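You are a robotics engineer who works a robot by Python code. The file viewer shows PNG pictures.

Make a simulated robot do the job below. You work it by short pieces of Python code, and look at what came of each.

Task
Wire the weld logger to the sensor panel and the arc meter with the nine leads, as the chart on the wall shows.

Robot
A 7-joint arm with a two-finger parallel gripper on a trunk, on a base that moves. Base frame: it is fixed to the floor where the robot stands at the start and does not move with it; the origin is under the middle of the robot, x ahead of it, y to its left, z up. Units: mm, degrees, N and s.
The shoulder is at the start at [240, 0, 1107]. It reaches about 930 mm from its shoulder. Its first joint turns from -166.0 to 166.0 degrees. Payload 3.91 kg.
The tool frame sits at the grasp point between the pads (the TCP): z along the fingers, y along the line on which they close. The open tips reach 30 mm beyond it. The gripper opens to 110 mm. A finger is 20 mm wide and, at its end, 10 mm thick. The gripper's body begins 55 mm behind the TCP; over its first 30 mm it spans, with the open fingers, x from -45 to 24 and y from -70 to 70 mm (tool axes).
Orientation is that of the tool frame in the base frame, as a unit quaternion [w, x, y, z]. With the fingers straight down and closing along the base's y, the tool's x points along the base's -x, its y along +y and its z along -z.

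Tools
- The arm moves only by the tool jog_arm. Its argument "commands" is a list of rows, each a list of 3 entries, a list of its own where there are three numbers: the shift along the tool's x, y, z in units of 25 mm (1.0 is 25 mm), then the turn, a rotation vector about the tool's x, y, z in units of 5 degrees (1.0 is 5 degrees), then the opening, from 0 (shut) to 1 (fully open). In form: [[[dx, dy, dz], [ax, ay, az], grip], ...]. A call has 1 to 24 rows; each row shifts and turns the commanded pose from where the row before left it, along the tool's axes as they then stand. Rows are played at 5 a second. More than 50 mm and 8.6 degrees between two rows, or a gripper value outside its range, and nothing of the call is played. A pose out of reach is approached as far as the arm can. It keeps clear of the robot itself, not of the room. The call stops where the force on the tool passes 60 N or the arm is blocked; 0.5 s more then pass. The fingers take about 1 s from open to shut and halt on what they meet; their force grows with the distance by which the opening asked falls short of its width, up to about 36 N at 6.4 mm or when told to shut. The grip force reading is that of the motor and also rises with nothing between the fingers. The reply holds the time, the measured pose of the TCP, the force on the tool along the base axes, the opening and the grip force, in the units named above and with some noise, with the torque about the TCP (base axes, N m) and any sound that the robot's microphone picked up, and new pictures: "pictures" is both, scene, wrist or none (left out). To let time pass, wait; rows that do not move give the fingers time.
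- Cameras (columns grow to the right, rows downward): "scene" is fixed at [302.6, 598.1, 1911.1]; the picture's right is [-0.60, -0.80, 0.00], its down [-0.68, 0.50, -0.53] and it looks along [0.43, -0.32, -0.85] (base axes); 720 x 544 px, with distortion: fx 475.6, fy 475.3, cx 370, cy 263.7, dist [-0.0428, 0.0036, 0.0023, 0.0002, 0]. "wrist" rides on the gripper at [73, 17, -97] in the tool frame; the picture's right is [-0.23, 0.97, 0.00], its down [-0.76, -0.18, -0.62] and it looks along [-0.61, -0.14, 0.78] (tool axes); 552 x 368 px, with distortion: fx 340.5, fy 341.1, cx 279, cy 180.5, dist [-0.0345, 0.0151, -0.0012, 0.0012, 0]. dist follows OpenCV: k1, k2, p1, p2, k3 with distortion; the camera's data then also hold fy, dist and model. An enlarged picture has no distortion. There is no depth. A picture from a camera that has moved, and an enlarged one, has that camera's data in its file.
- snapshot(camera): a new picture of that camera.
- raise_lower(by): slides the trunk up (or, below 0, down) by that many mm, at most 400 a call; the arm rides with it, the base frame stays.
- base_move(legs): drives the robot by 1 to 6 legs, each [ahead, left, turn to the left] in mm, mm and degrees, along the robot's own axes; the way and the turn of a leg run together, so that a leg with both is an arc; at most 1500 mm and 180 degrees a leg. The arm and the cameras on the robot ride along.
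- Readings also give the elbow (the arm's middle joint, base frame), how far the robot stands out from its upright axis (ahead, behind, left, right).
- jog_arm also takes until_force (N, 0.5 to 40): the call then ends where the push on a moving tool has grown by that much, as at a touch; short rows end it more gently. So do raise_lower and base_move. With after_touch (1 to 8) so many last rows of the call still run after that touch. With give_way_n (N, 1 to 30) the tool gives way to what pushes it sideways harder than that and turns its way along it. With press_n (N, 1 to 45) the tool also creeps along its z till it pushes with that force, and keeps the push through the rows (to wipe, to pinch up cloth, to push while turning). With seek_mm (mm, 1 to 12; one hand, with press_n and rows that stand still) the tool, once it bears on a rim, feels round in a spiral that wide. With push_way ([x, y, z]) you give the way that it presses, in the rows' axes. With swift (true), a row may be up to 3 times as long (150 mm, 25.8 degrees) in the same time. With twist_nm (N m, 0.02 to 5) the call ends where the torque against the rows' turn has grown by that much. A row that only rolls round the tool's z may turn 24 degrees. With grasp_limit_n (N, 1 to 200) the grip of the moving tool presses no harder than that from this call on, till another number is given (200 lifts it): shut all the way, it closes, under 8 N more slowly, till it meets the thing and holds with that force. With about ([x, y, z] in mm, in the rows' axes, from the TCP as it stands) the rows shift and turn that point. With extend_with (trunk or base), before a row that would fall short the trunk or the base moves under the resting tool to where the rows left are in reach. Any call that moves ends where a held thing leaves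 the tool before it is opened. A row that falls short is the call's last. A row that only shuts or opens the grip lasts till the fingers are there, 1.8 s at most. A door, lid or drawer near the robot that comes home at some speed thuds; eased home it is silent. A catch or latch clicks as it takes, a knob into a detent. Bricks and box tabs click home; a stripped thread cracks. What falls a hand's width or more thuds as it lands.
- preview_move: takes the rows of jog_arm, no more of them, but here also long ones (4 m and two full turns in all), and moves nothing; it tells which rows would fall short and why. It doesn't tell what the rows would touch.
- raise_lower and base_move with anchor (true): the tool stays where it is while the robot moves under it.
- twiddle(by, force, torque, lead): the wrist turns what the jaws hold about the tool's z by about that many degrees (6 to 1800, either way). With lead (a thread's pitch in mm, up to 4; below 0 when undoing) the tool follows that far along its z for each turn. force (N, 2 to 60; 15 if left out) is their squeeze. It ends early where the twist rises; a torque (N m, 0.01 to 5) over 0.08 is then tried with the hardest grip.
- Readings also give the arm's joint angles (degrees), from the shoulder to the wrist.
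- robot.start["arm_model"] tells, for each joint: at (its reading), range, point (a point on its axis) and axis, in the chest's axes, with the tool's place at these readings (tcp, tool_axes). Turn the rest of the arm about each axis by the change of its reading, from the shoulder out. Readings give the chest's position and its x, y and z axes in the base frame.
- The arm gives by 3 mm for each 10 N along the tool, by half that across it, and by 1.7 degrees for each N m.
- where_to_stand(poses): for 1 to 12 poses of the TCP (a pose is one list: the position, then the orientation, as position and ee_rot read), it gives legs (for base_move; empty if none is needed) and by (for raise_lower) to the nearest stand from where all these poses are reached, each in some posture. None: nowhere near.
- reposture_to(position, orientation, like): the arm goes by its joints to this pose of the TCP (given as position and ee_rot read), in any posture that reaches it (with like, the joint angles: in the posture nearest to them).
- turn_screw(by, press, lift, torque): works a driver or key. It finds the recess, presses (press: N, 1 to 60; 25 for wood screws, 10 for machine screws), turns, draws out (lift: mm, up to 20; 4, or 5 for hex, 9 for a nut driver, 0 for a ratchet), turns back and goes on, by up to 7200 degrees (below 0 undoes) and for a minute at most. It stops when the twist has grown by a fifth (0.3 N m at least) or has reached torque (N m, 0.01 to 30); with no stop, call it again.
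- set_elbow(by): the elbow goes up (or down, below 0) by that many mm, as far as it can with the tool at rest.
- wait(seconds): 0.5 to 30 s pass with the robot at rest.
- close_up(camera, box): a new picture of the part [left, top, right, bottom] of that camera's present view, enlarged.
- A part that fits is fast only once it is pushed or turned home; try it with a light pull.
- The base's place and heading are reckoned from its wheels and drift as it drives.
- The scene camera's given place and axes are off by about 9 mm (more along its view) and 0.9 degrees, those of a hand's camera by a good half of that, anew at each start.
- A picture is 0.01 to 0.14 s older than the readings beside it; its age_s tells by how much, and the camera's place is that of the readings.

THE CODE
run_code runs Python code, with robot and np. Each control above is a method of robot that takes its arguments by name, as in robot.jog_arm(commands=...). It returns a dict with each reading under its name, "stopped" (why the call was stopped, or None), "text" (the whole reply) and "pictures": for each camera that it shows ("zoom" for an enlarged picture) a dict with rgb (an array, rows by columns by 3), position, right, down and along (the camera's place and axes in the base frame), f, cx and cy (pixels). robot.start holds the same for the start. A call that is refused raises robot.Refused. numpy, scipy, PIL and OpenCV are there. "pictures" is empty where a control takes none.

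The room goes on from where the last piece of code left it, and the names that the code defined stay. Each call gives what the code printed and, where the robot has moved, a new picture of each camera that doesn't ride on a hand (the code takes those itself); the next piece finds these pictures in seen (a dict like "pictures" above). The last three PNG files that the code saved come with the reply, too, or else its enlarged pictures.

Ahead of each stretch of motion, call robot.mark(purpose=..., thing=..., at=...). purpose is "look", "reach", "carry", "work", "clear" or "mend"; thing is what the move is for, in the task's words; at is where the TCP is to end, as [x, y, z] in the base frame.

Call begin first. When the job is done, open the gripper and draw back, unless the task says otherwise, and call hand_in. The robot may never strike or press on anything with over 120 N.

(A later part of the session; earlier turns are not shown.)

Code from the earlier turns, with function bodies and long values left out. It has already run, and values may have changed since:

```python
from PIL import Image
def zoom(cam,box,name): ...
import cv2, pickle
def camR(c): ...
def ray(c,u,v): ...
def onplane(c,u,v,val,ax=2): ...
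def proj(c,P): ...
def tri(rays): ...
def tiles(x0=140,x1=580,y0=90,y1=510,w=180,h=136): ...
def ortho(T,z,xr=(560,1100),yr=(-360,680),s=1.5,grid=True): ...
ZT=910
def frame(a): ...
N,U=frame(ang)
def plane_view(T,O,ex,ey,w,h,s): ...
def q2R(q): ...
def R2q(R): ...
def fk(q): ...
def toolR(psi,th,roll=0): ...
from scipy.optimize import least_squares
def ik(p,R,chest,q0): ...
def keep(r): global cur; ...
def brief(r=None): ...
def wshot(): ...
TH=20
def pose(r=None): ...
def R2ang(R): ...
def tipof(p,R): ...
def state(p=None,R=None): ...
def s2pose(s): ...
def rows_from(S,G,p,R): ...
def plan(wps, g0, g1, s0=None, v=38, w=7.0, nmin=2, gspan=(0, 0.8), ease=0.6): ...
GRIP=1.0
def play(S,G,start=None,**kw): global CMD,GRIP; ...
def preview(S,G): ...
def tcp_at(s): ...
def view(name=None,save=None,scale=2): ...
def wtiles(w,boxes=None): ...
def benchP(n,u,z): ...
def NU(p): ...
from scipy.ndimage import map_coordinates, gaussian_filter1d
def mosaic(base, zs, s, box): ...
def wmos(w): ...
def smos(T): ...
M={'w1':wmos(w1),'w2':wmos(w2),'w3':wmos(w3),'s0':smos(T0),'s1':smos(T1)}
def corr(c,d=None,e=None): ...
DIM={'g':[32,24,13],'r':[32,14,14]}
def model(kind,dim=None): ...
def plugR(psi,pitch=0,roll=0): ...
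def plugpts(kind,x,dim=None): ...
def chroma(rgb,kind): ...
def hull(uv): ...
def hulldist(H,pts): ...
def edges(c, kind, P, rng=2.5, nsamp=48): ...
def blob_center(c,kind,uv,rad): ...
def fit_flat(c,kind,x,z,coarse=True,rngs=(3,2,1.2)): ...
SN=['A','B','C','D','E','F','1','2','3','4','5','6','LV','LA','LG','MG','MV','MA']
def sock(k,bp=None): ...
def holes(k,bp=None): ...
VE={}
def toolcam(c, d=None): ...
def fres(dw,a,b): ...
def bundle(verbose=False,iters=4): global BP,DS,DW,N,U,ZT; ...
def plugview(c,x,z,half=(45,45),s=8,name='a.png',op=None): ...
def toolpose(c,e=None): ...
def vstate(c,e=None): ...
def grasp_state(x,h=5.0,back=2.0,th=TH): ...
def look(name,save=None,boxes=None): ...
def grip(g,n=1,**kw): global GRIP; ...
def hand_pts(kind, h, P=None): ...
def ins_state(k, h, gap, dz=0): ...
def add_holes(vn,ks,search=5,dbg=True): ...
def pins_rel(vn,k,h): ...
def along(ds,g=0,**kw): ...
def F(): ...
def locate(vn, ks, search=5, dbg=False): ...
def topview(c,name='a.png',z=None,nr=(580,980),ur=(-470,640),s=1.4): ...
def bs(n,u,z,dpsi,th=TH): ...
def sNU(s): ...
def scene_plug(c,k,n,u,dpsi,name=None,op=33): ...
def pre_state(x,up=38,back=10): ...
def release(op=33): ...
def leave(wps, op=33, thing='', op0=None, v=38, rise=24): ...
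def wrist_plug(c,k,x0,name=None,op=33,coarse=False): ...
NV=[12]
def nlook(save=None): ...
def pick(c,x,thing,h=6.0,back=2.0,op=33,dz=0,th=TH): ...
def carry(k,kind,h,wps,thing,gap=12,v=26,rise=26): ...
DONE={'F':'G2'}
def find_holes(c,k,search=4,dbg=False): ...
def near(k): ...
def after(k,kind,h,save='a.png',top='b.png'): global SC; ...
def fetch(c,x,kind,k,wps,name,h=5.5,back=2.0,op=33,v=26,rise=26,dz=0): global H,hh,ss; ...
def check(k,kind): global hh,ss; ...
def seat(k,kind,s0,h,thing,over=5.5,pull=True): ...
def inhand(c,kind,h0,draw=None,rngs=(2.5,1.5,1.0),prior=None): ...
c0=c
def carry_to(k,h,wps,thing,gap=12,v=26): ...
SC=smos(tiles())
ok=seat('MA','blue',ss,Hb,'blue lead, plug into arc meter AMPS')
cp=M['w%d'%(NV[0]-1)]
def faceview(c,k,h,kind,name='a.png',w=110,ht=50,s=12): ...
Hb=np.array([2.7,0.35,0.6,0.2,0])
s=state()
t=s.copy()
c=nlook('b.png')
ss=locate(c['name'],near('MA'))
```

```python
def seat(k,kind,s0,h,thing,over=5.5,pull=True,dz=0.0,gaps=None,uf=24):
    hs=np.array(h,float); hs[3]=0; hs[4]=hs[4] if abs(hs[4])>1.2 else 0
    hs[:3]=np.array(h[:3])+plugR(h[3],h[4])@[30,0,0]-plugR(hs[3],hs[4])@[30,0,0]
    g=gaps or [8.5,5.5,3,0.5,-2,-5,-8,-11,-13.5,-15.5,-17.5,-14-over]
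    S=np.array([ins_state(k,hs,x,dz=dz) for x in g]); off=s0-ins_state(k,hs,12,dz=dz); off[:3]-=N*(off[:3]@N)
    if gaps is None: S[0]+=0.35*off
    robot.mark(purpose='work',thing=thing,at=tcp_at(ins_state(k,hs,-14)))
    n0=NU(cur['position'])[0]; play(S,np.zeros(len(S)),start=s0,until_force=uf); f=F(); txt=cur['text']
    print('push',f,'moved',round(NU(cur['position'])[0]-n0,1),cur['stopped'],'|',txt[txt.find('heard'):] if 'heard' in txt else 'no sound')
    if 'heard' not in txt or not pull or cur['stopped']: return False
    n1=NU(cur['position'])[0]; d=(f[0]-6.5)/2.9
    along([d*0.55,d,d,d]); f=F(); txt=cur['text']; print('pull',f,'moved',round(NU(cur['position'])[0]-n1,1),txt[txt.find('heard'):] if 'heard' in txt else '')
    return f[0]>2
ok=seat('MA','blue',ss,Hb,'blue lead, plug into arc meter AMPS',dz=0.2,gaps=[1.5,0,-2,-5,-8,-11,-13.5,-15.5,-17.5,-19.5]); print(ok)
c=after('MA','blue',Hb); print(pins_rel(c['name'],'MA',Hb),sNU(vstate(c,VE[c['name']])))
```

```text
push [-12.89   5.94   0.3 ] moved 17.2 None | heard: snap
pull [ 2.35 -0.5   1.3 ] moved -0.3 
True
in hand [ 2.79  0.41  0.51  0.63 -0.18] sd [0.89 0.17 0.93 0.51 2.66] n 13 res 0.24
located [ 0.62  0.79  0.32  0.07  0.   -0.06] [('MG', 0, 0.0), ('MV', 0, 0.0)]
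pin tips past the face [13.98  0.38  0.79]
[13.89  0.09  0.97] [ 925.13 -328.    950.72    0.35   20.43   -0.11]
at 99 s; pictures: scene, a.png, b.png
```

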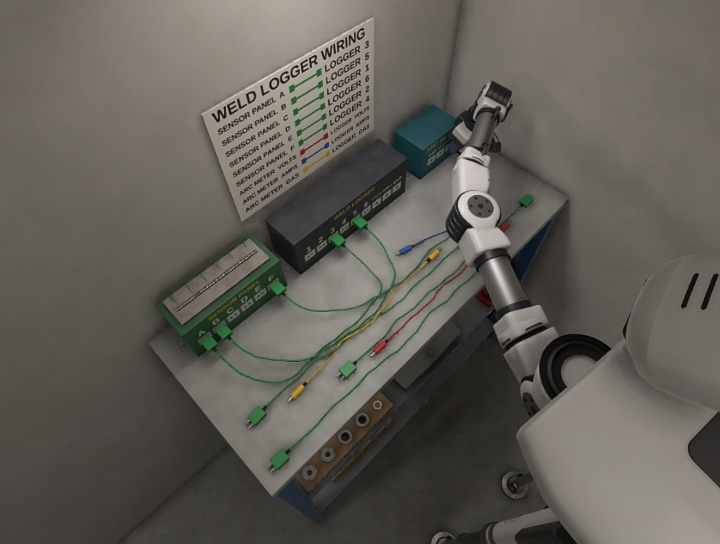

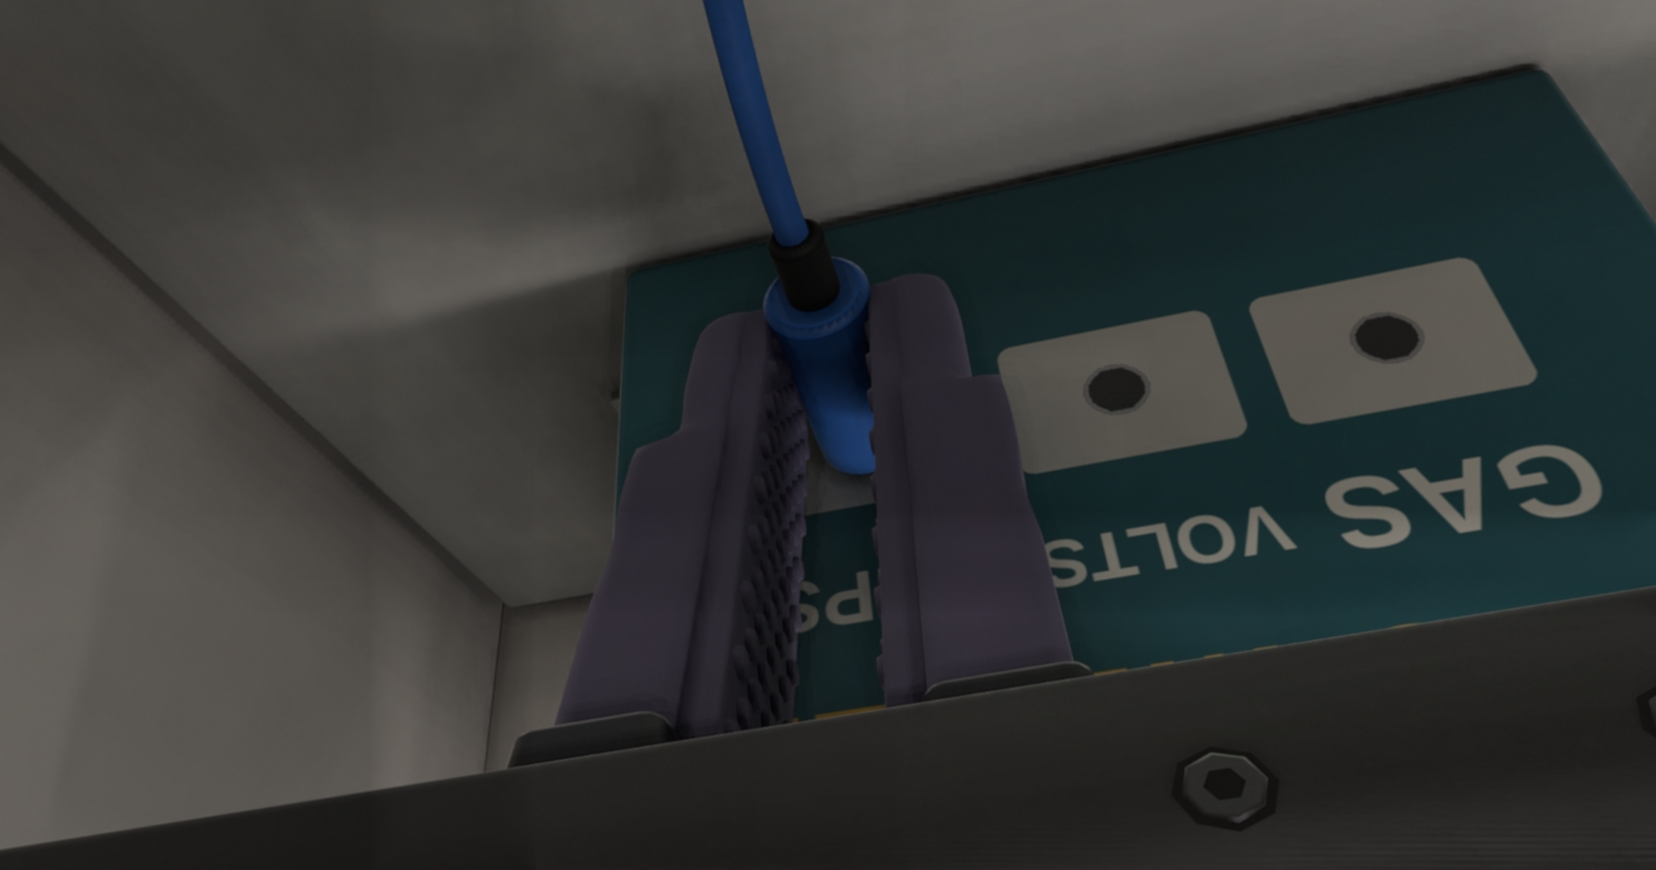

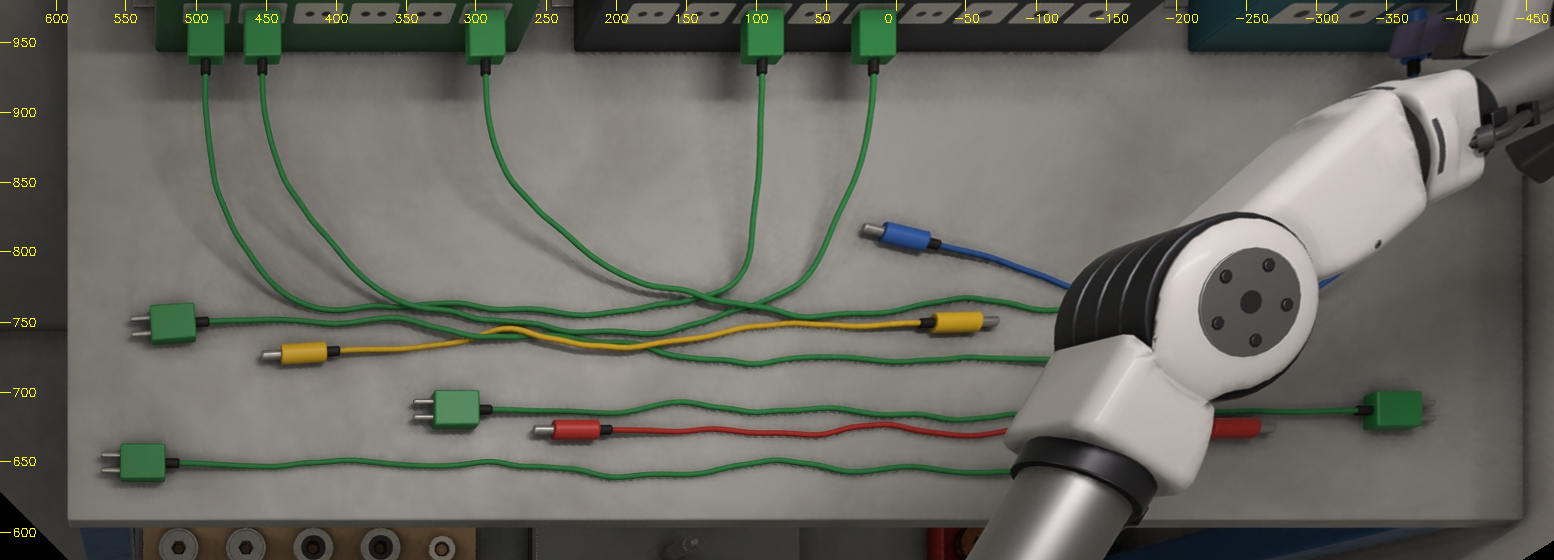

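```python
DONE['MA']='B'
x=scene_plug(SC,'BL',809,-3,77)
wps=[bs(858,-150,995,42),pre_state(x)]
S,G=plan(wps+[grasp_state(x)],0.3,0.3,v=42); print(preview(S,G))
leave(wps,op0=25,op=25,thing='blue lead, plug for logger AMPS',v=42); brief()
c=nlook('a.png'); x,xf=wrist_plug(c,'BL',x,op=25,coarse=True)
SC=smos(tiles()); topview(SC,'b.png');
```

```text
BL n,u [810.29  -4.06] heading 76.7 44 0.21
every row is in reach
[[923.0, -327.0, 958.0, 0.0], [921.0, -327.0, 974.0, 0.0], [907.0, -304.0, 985.0, 5.0], [897.0, -274.0, 989.0, 12.0], [888.0, -245.0, 992.0, 19.0], [879.0, -216.0, 993.0, 26.0], [870.0, -188.0, 994.0, 33.0], [861.0, -159.0, 995.0, 40.0], [851.0, -132.0, 994.0, 47.0], [841.0, -104.0, 988.0, 53.0], [831.0, -78.0, 978.0, 60.0], [821.0, -52.0, 965.0, 67.0], [811.0, -26.0, 950.0, 74.0], [808.0, -16.0, 944.0, 77.0]]
{'t': 103.9, 'stopped': None, 'position': [800.7, 108.1, 971.5], 'contact_force': [-0.6, -0.7, 0.1], 'torque': [0.03, -0.02, 0.03], 'opening': 25.7, 'grasp_force': 0.1, 'joint angles': [-32.3, 105.2, 95.0, 101.2, -94.8, -100.0, -153.2], 'elbow': [621.9, 357.9, 1203.8]}
BL flat [809.79  -5.5 ] 76.6 43 0.1 | free [810.26  -4.34   5.1 ] 76.9573613933797 [3.27]
at 104 s; pictures: scene, a.png, b.png
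```

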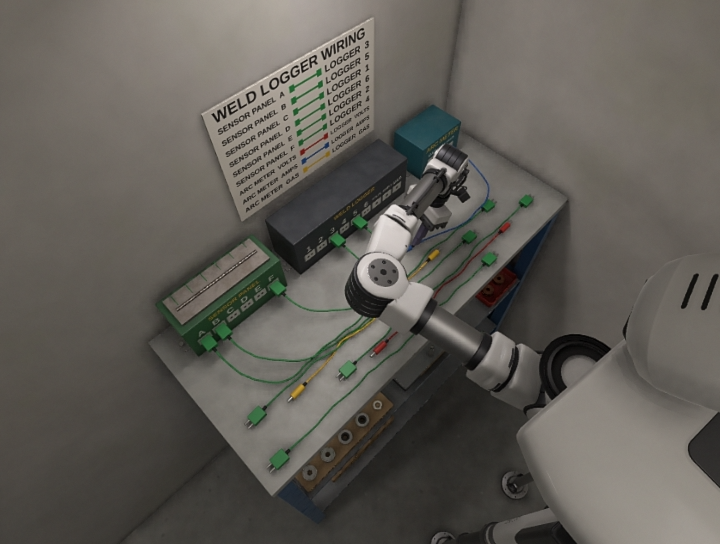

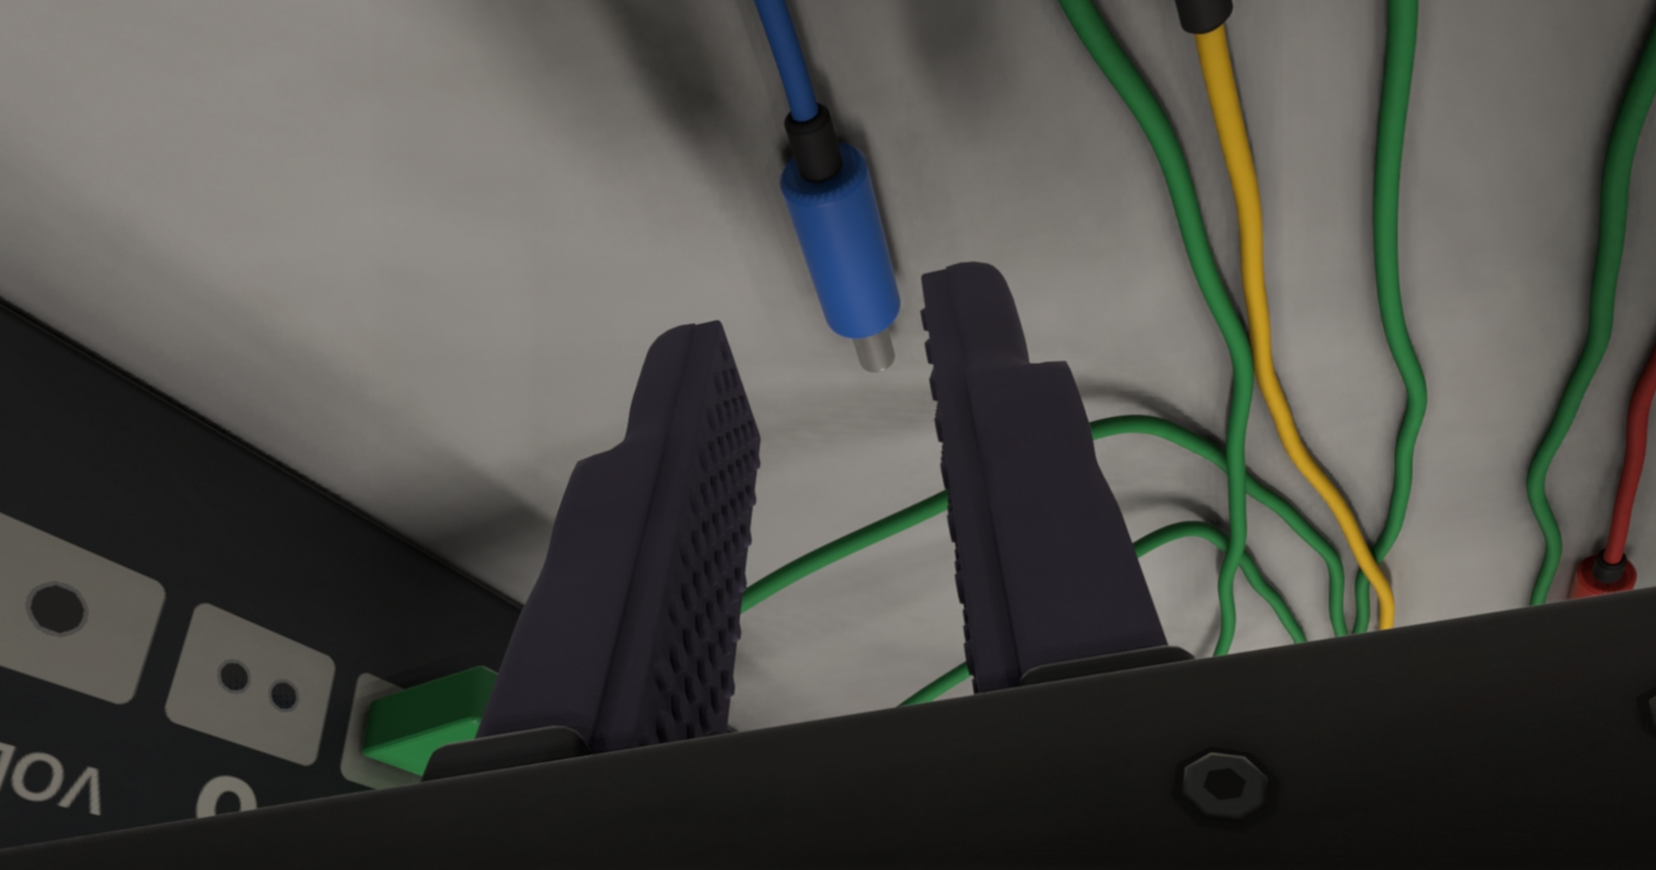

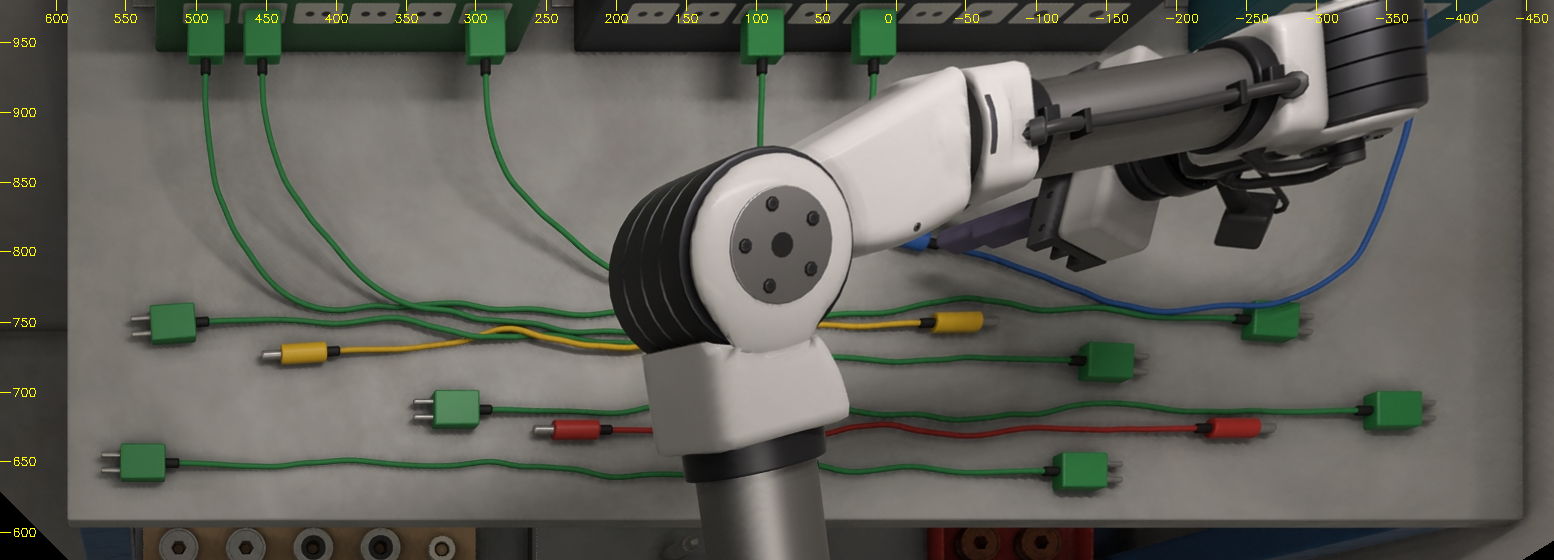

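```python
DIM['r']=[32,14,14]
for cc in (c0,): inhand(cc,'blue',[2,0.3,1,0.2,0],prior=(3,0.5,3,0.4,0.05))
def pick(c,x,thing,h=6.0,back=2.0,op=33,dz=0,th=TH,kind='green'):
    global HO
    s0=vstate(c); g=grasp_state(x,h=h+dz,back=back,th=th); a=g.copy(); a[2]+=min(16,(s0[2]-g[2])*0.5)
    robot.mark(purpose='reach',thing=thing,at=tcp_at(g))
    S,G=plan([a,g],GRIP,op/110,s0=s0,v=12,gspan=(0,0.3)); play(S,G,start=s0)
    f=F(); print('down',f,cur['stopped'])
    if np.linalg.norm(f)>6 or cur['stopped']: print('NOT CLOSING'); return False
    if kind!='green':
        cc=nlook(); tc=toolcam(cc); HO=np.array([back,0,7-h,0,0.])
        for rng in (3,2,1.2):
            E,sc=edges(tc,kind,hand_pts(kind,HO),rng,nsamp=110)
            s=least_squares(lambda y:hulldist(hull(proj(tc,hand_pts(kind,np.r_[y,0]))),E),HO[:4],loss='soft_l1',f_scale=0.7,x_scale=1.0); HO=np.r_[s.x,0]
        print('open',HO,len(E),np.median(abs(s.fun)).round(2),sNU(vstate(cc)))
    grip(0); print('opening',cur['opening'],F()); return True
ok=pick(c,x,'blue lead, plug for logger AMPS',h=5.0,op=25,kind='blue')
c=nlook(); H=inhand(c,'blue',[HO[0],0.3,HO[2],0.2,0],'c.png',prior=(3,0.5,3,0.4,0.05))
```

```text
in hand [2.41 0.35 0.6  0.58 0.  ] sd [0.34 0.11 0.35 0.28 0.05] n 34 res 0.33
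down [ 0.15 -0.33  0.3 ] None
open [ 3.53  0.15  0.81 -0.26  0.  ] 99 0.84 [808.95  -7.07 906.44  76.78  19.76   0.44]
opening 11.5 [ 0.57 -0.81  0.  ]
in hand [1.85 0.51 2.22 0.4  0.  ] sd [0.33 0.11 0.34 0.25 0.05] n 31 res 0.3
at 106 s; pictures: scene, c.png
```

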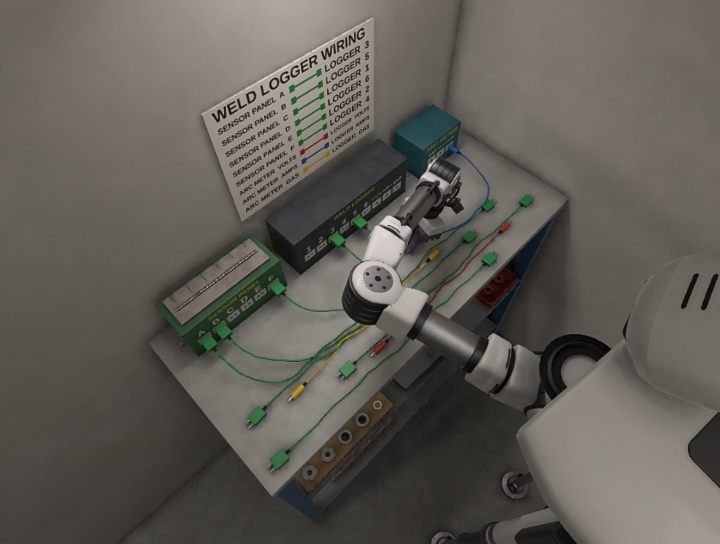

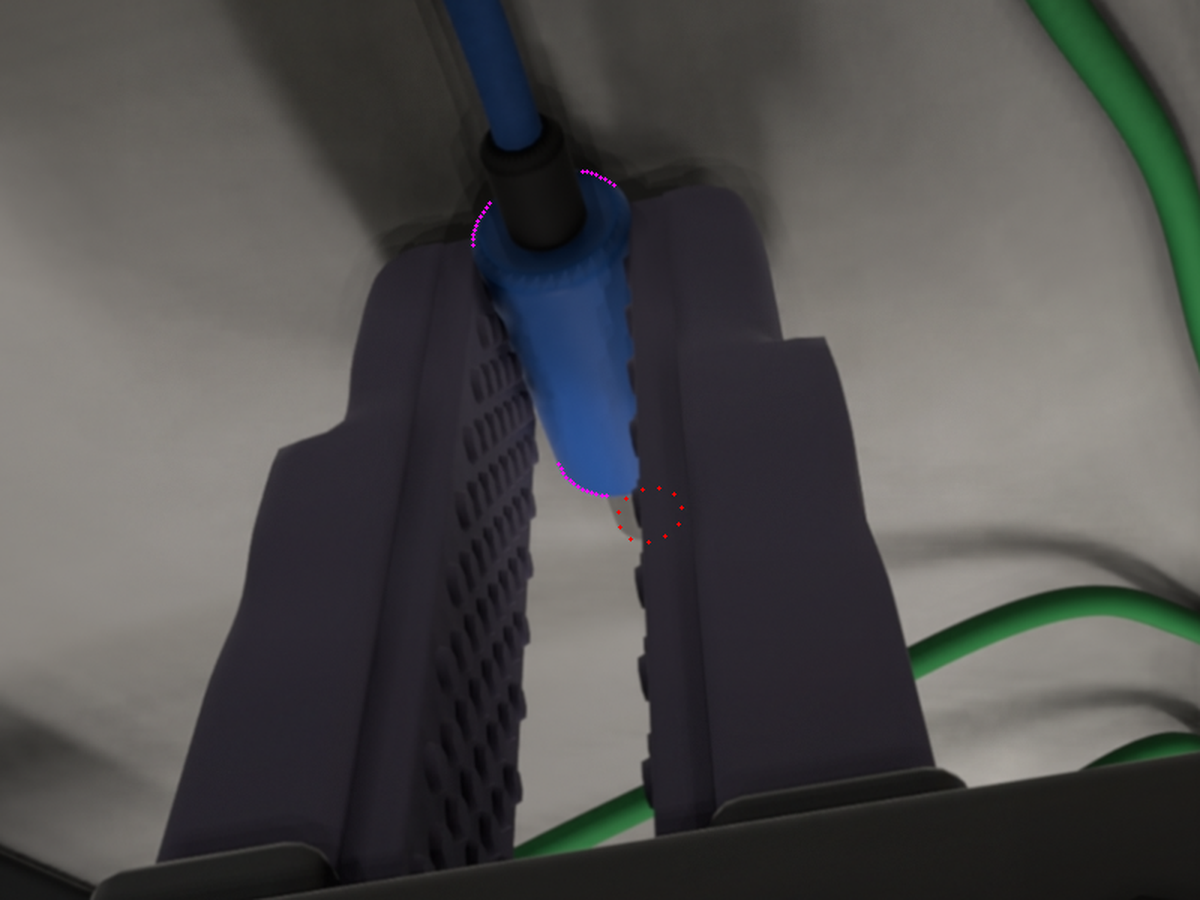

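```python
def edges2(c,P,rng=0.7,nsamp=110):
    H_=hull(proj(c,P)); sc=c['f']/((P.mean(0)-c['position'])@c['along']); im=c['rgb'].astype(np.float32)
    Hc=np.vstack([H_,H_[:1]]); L=np.r_[0,np.cumsum(np.linalg.norm(np.diff(Hc,axis=0),axis=1))]; out=[]
    for s in np.linspace(0,L[-1],nsamp,endpoint=False):
        i=np.searchsorted(L,s,'right')-1; e=Hc[i+1]-Hc[i]; e/=np.linalg.norm(e); p=Hc[i]+e*(s-L[i]); n=np.array([e[1],-e[0]])
        t=np.arange(-rng*sc-3,rng*sc+3,0.25); pr=0
        for o in (-1.5,0,1.5):
            q=p+t[:,None]*n+o*e; pr=pr+np.stack([map_coordinates(im[...,k],[q[:,1],q[:,0]],order=1) for k in range(3)],1)/3
        g=np.linalg.norm(gaussian_filter1d(pr,4,axis=0,order=1),axis=1); k=np.argmax(g)
        if 10<k<len(t)-10 and g[k]>0.6: out.append(p+t[k]*n)
    return np.array(out)
def openfit(cc,kind,h,draw=None):
    tc=toolcam(cc); h=np.array(h,float)
    for it in range(2):
        E=edges2(tc,hand_pts(kind,h))
        s=least_squares(lambda y:hulldist(hull(proj(tc,hand_pts(kind,np.r_[y,0]))),E),h[:4],loss='cauchy',f_scale=0.7,x_scale=1.0); h=np.r_[s.x,0]
    print('openfit',h,len(E),np.median(abs(s.fun)).round(2))
    s=least_squares(lambda y:hulldist(hull(proj(tc,hand_pts(kind,np.r_[y[:4],0],model(kind,[32,y[4]])))),E),np.r_[h[:4],14],loss='cauchy',f_scale=0.7,x_scale=1.0); print(' D free',s.x,np.median(abs(s.fun)).round(2))
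    s=least_squares(lambda y:hulldist(hull(proj(tc,hand_pts(kind,y))),E),h,loss='cauchy',f_scale=0.7,x_scale=1.0); print(' pitch free',s.x,np.median(abs(s.fun)).round(2))
    if draw:
        im=cv2.resize(cc['rgb'][200:540,680:1020],None,fx=3,fy=3,interpolation=cv2.INTER_CUBIC)
        for p in E: cv2.circle(im,tuple(((p-[680,200]+0.5)*3-0.5).round().astype(int)),2,(255,0,255),-1)
        cv2.polylines(im,[((hull(proj(tc,hand_pts(kind,h)))-[680,200]+0.5)*3-0.5).round().astype(np.int32)],True,(255,255,0),1)
        Image.fromarray(im).save(draw)
    return h
co=M['w%d'%(NV[0]-1)]; h=openfit(co,'blue',HO,'a.png')
```

```text
openfit [ 3.55  0.18  0.87 -0.26  0.  ] 102 0.48
 D free [-0.1   0.73  3.9  -0.4  13.39] 0.24
 pitch free [ 4.36  0.05 -0.07  0.01  2.59] 0.35
at 106 s; pictures: a.png
```

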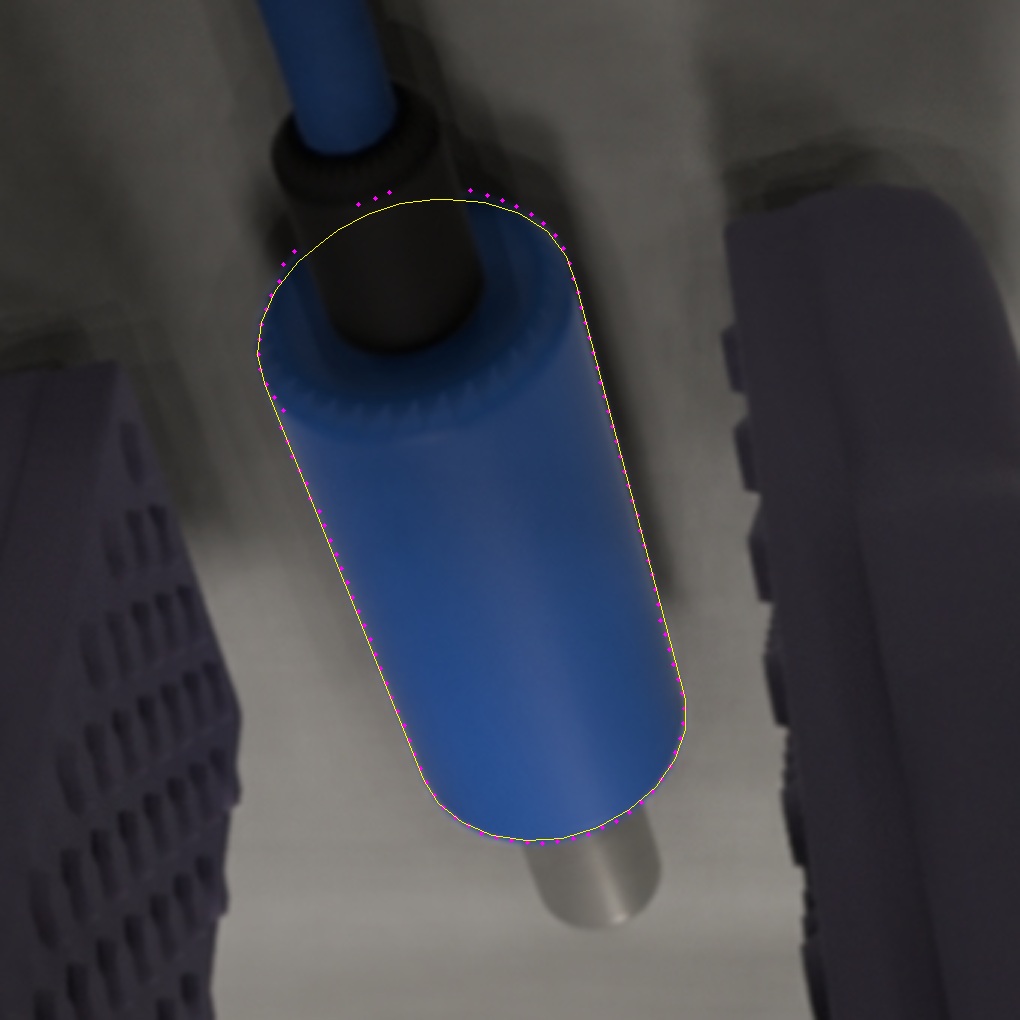

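```python
Hb=np.array([2.4,0.35,1.8,0,0]); H=Hb.copy()
def carry(k,kind,h,wps,thing,gap=7,v=26,rise=26):
    s0=state(); tgt=ins_state(k,h,16,dz=0.5); up=s0.copy(); up[2]+=rise
    robot.mark(purpose='carry',thing=thing,at=tcp_at(ins_state(k,h,gap)))
    S,G=plan(([up] if rise else [])+list(wps)+[tgt],0,0,s0=s0,v=v); S=np.vstack([S,ins_state(k,h,11),ins_state(k,h,gap)]); print(np.array([sNU(s)[:4] for s in S]).round(0).tolist()); 
    play(S,np.zeros(len(S)),start=s0); brief()
uLA=NU(sock('LA'))[1]
carry('LA','blue',Hb,[bs(862,-18,975,48),bs(884,-55,972,12)],'blue lead, plug to logger AMPS')
c=check('LA','blue'); print(pins_rel(c['name'],'LA',Hb)); faceview(c,'LA',Hb,'blue','c.png')
SC=smos(tiles()); topview(SC,'b.png');
```

```text
[[810.0, -7.0, 916.0, 77.0], [812.0, -8.0, 941.0, 76.0], [825.0, -10.0, 957.0, 70.0], [838.0, -13.0, 966.0, 63.0], [850.0, -15.0, 972.0, 56.0], [860.0, -18.0, 975.0, 49.0], [867.0, -20.0, 975.0, 43.0], [871.0, -26.0, 975.0, 36.0], [875.0, -33.0, 974.0, 29.0], [878.0, -41.0, 974.0, 23.0], [881.0, -50.0, 973.0, 16.0], [886.0, -59.0, 970.0, 9.0], [893.0, -69.0, 956.0, 3.0], [896.0, -74.0, 949.0, 0.0], [901.0, -74.0, 949.0, 0.0], [905.0, -74.0, 949.0, 0.0]]
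{'t': 109.8, 'stopped': None, 'position': [892.5, 76.6, 977.3], 'contact_force': [0.8, 0.2, -0.5], 'torque': [0.0, 0.0, 0.02], 'opening': 11.5, 'grasp_force': 35.8, 'joint angles': [-33.5, 101.5, 92.1, 96.1, -81.8, -81.1, -73.9], 'elbow': [624.1, 366.1, 1182.4]}
in hand [2.69 0.39 1.39 0.51 0.92] sd [0.77 0.14 0.72 0.36 1.06] n 32 res 0.31
located [ 1.32  1.13  0.18  0.04 -0.01 -0.03] [('6', 0, 0.1), ('6', 1, 0.1), ('LV', 0, 0.1)]
pins [-7.92  0.16  0.37] [903.33 -74.12 948.96   0.04  20.21   0.46]
[-8.2  -0.15  0.29]
at 110 s; pictures: scene, a.png, c.png, b.png
```

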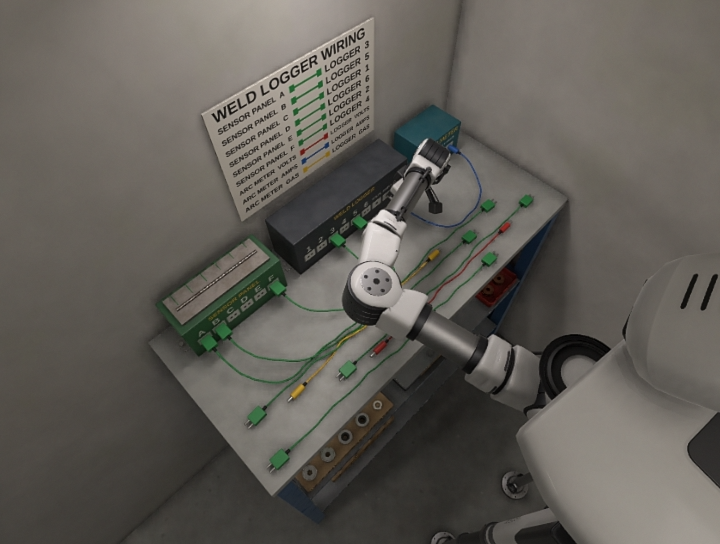

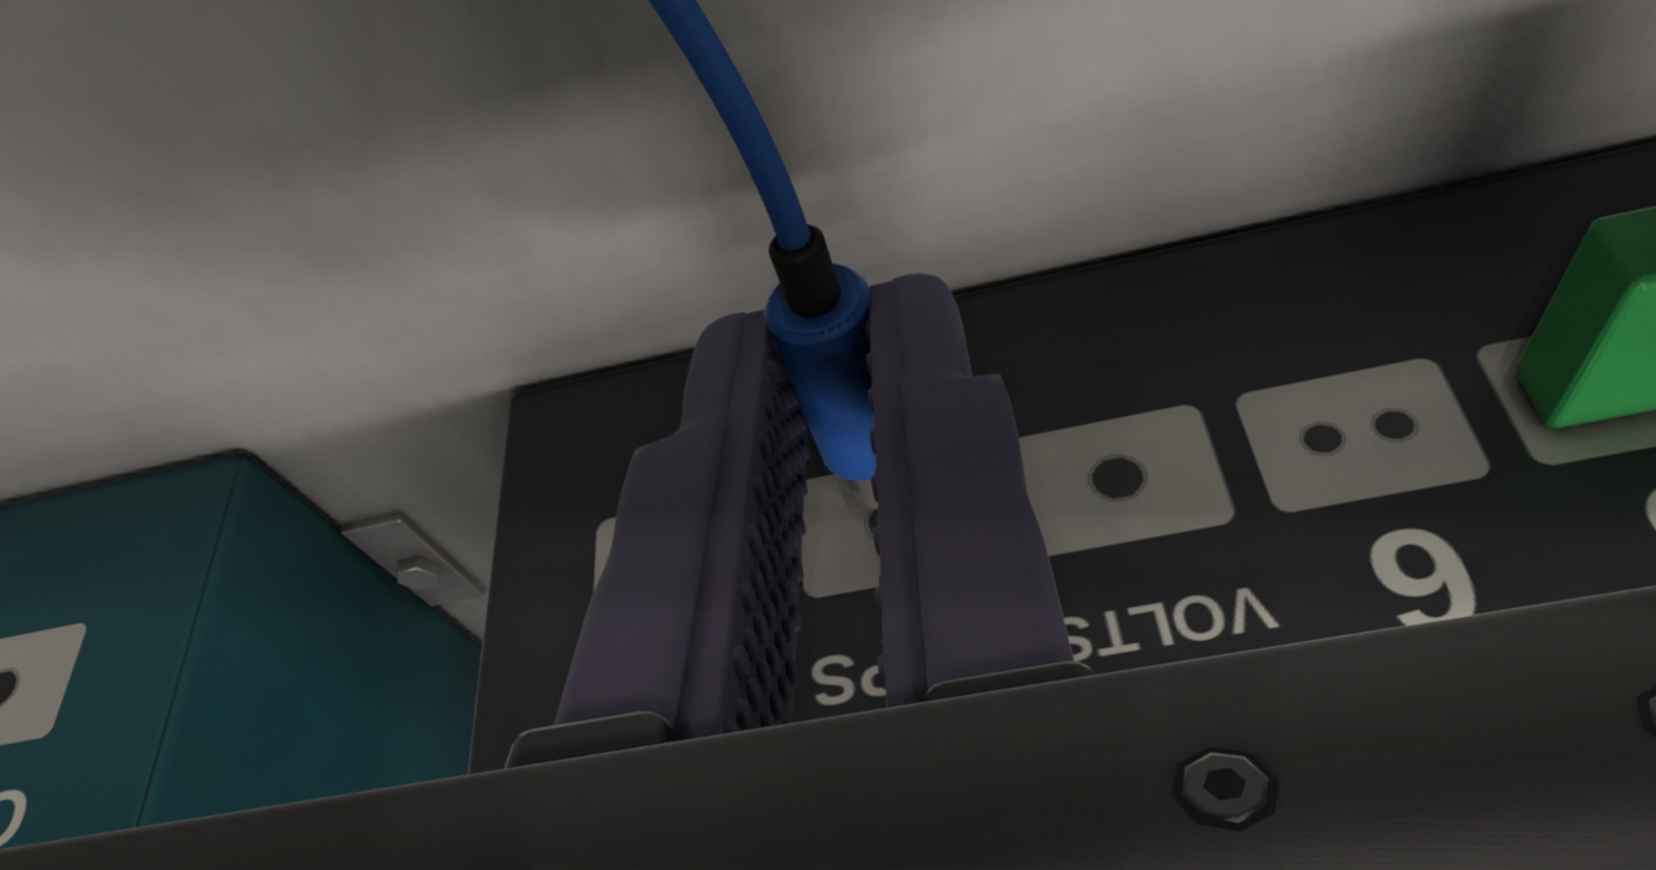

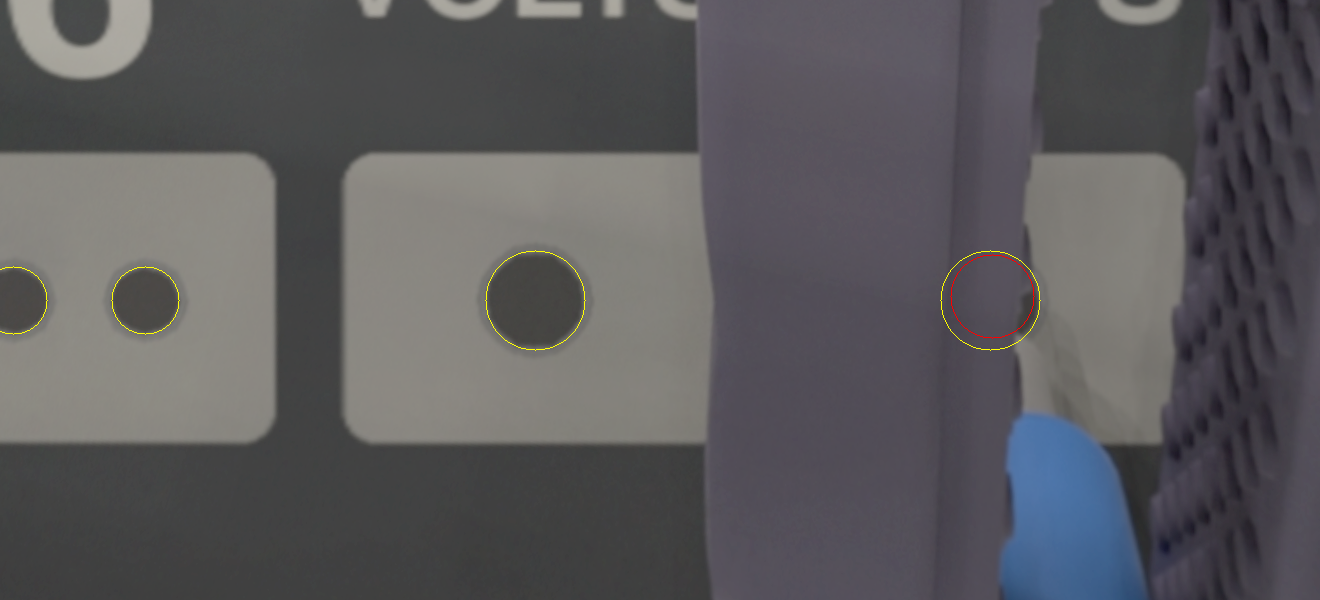

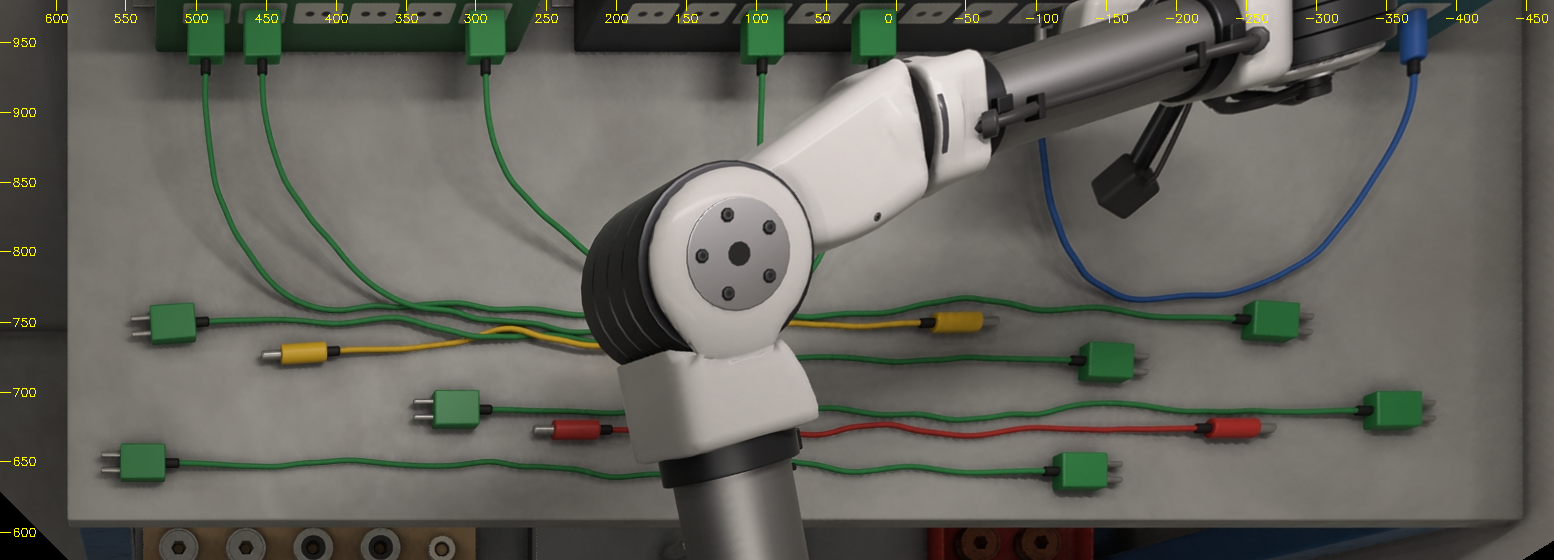

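```python
GAPS=[5.5,3,0.5,-2,-5,-8,-11,-13.5,-15.5,-17.5,-19.5]
ok=seat('LA','blue',ss,Hb,'blue lead, plug into logger AMPS',dz=0.2,gaps=GAPS); print(ok)
c=after('LA','blue',Hb); print(pins_rel(c['name'],'LA',Hb),sNU(vstate(c,VE[c['name']])))
Image.fromarray(plane_view([corr(M['s2'])],benchP(800,480,ZT+4),-U,-N,400,110,4)).save('c.png')
```

```text
push [-13.85   3.87   1.  ] moved 22.5 None | heard: snap
pull [0.13 0.79 2.2 ] moved -0.4 
False
in hand [2.65 0.41 1.36 0.59 1.08] sd [0.85 0.15 0.79 0.42 1.18] n 30 res 0.41
located [ 0.55  0.79  0.63  0.16  0.01 -0.08] [('6', 0, 0.1), ('6', 1, 0.1), ('LV', 0, 0.1)]
pin tips past the face [13.6   0.29  1.16]
[13.36 -0.08  1.04] [924.88 -73.86 949.82  -0.31  20.01  -0.12]
at 113 s; pictures: scene, a.png, b.png, c.png
```

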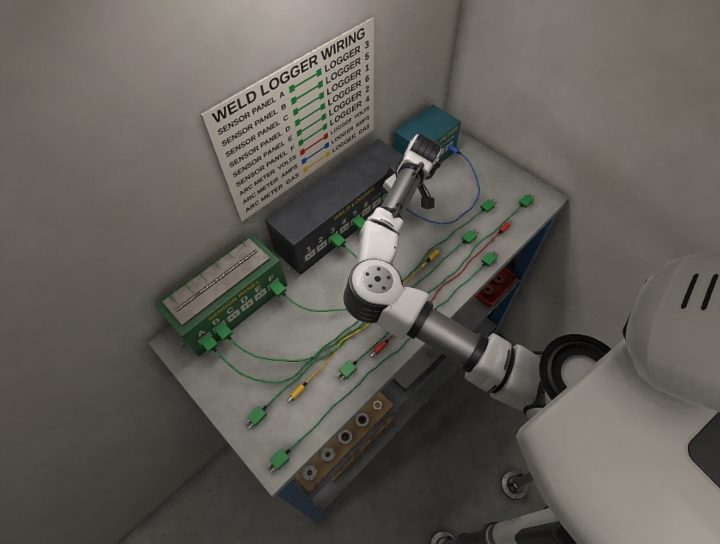

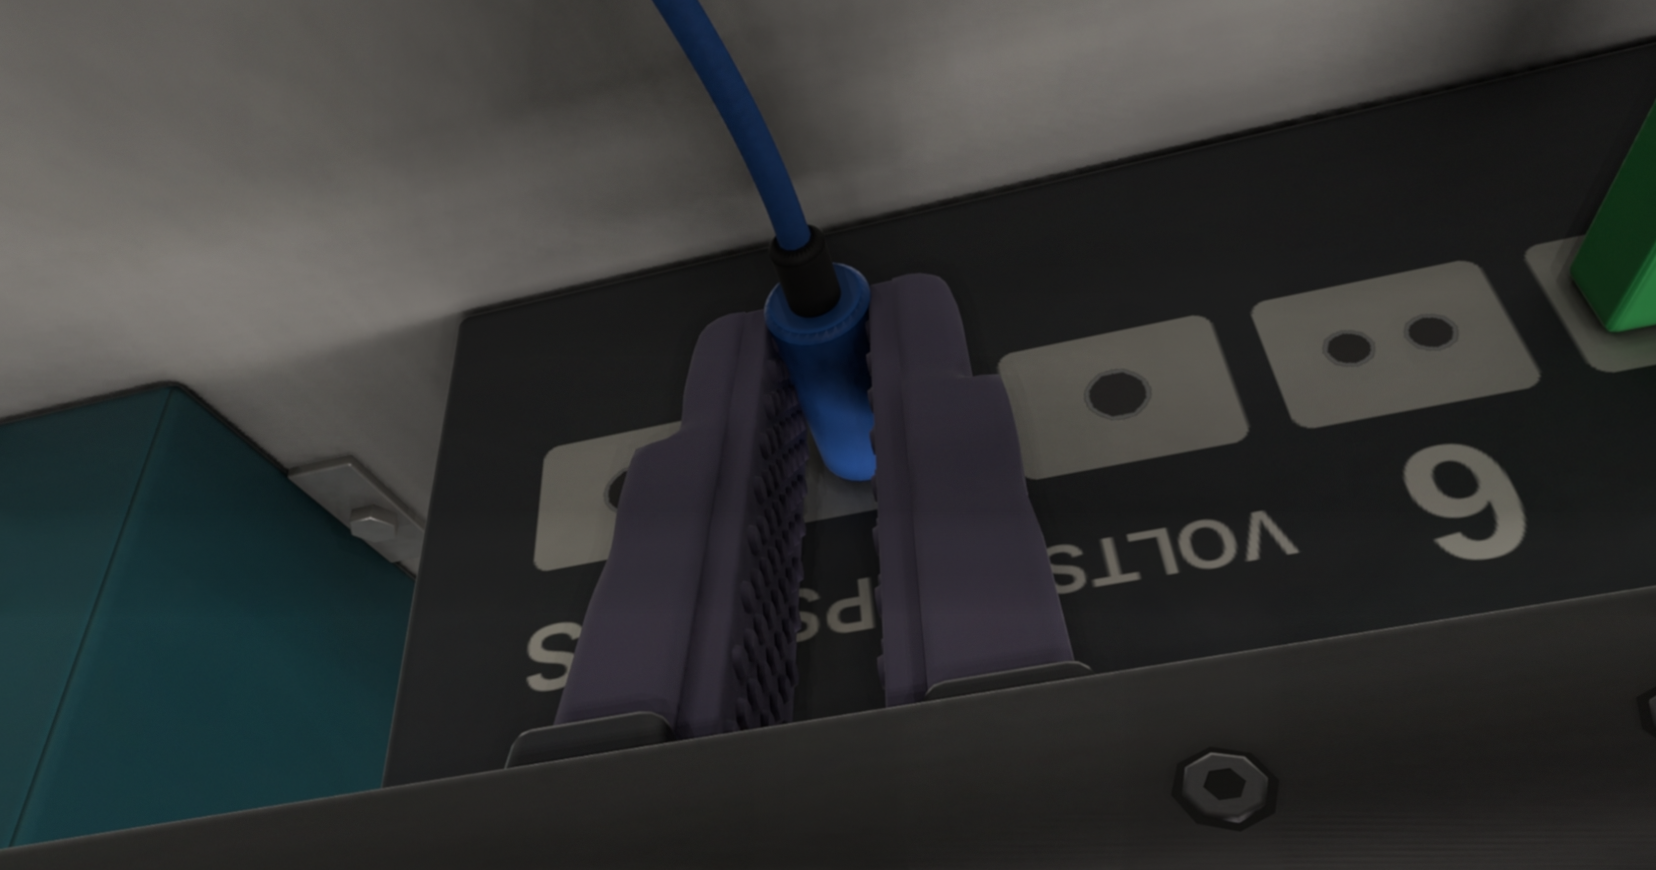

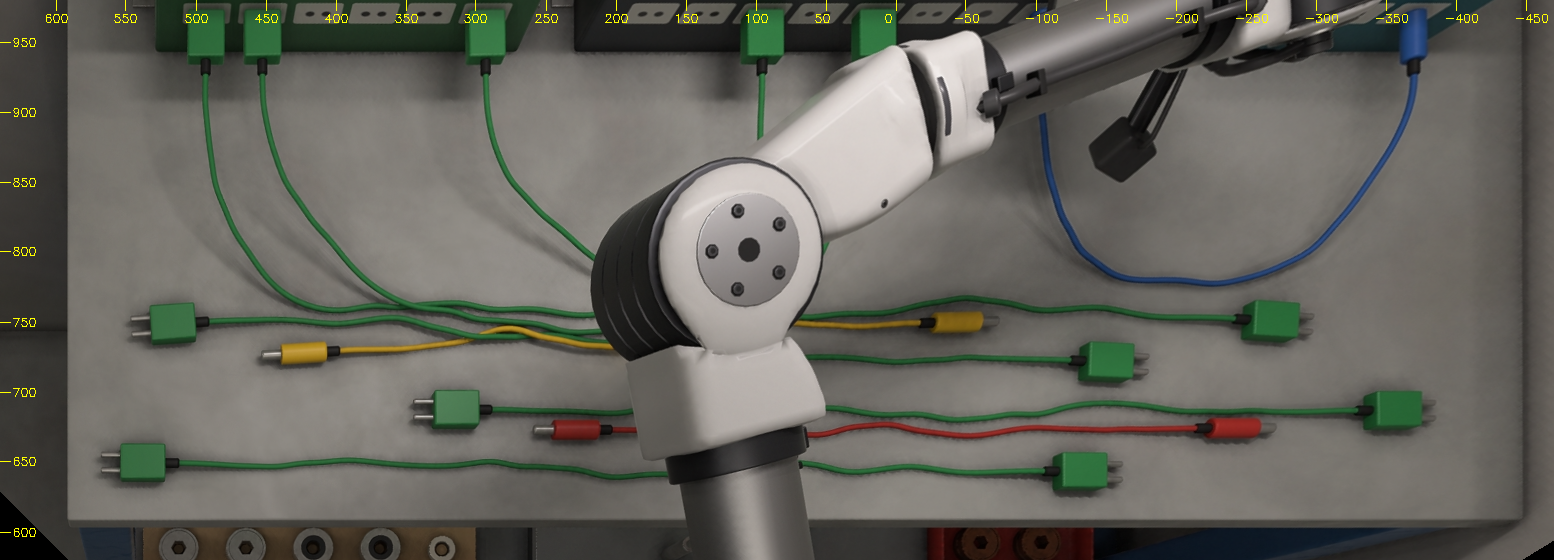

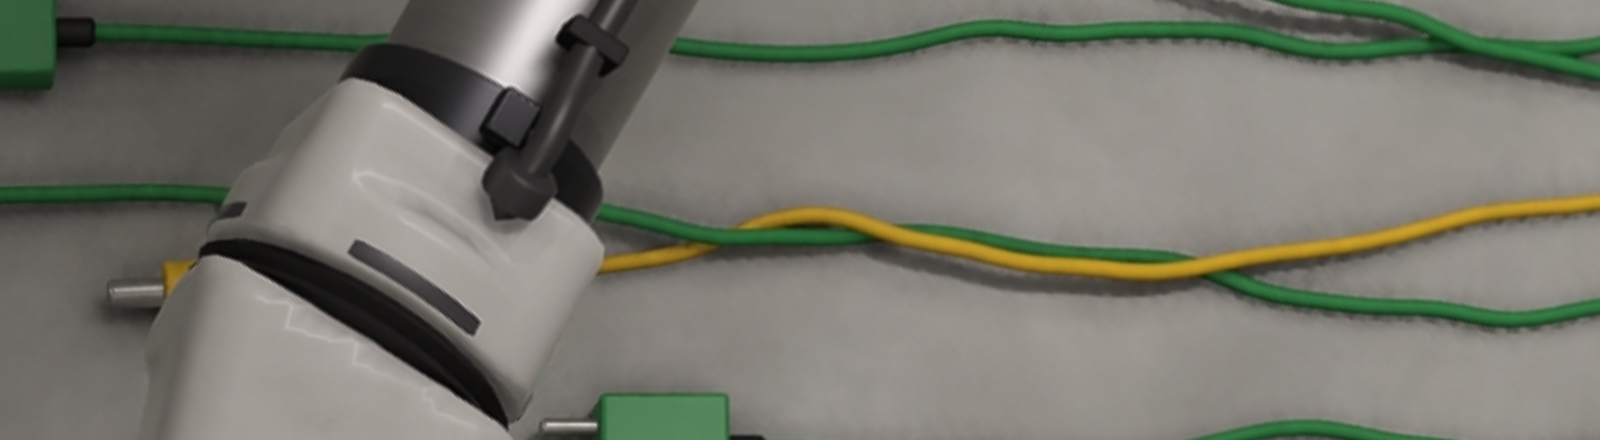

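```python
along([-2,-2,-2]); print(F())
if F()[0]>2.5:
    DONE['LA']='B'
    x=scene_plug(SC,'G4R',721,-146,-93)
    leave([bs(810,-105,985,-52),pre_state(x)],op0=25,op=32,thing='fourth green lead, plug for logger 6',v=40); brief()
    c=nlook('a.png'); x,xf=wrist_plug(c,'G4R',x,name='b.png',op=32,coarse=True)
```

```text
[ 7.68 -0.79  0.3 ]
G4R n,u [ 720.79 -147.97] heading -92.8 45 0.05
[[924.0, -74.0, 957.0, -0.0], [922.0, -74.0, 972.0, -0.0], [906.0, -77.0, 978.0, -5.0], [891.0, -80.0, 981.0, -11.0], [877.0, -84.0, 982.0, -18.0], [864.0, -88.0, 983.0, -25.0], [852.0, -92.0, 984.0, -31.0], [839.0, -96.0, 985.0, -38.0], [826.0, -100.0, 985.0, -44.0], [813.0, -104.0, 985.0, -51.0], [798.0, -109.0, 984.0, -57.0], [784.0, -113.0, 980.0, -64.0], [770.0, -118.0, 974.0, -71.0], [756.0, -123.0, 967.0, -77.0], [741.0, -128.0, 958.0, -84.0], [727.0, -134.0, 948.0, -90.0], [721.0, -136.0, 944.0, -93.0]]
{'t': 118.9, 'stopped': None, 'position': [729.4, -5.8, 974.9], 'contact_force': [0.6, -0.1, -0.2], 'torque': [0.02, 0.05, 0.0], 'opening': 31.5, 'grasp_force': 0.2, 'joint angles': [-40.1, 92.0, 82.2, 116.6, -97.9, -76.5, 6.4], 'elbow': [605.4, 403.2, 1124.5]}
G4R flat [ 719.94 -147.77] -93.2 45 0.08 | free [ 719.84 -148.29    5.95] -93.13663995036181 [ 0.12 -0.28]
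at 119 s; pictures: scene, a.png, b.png
```

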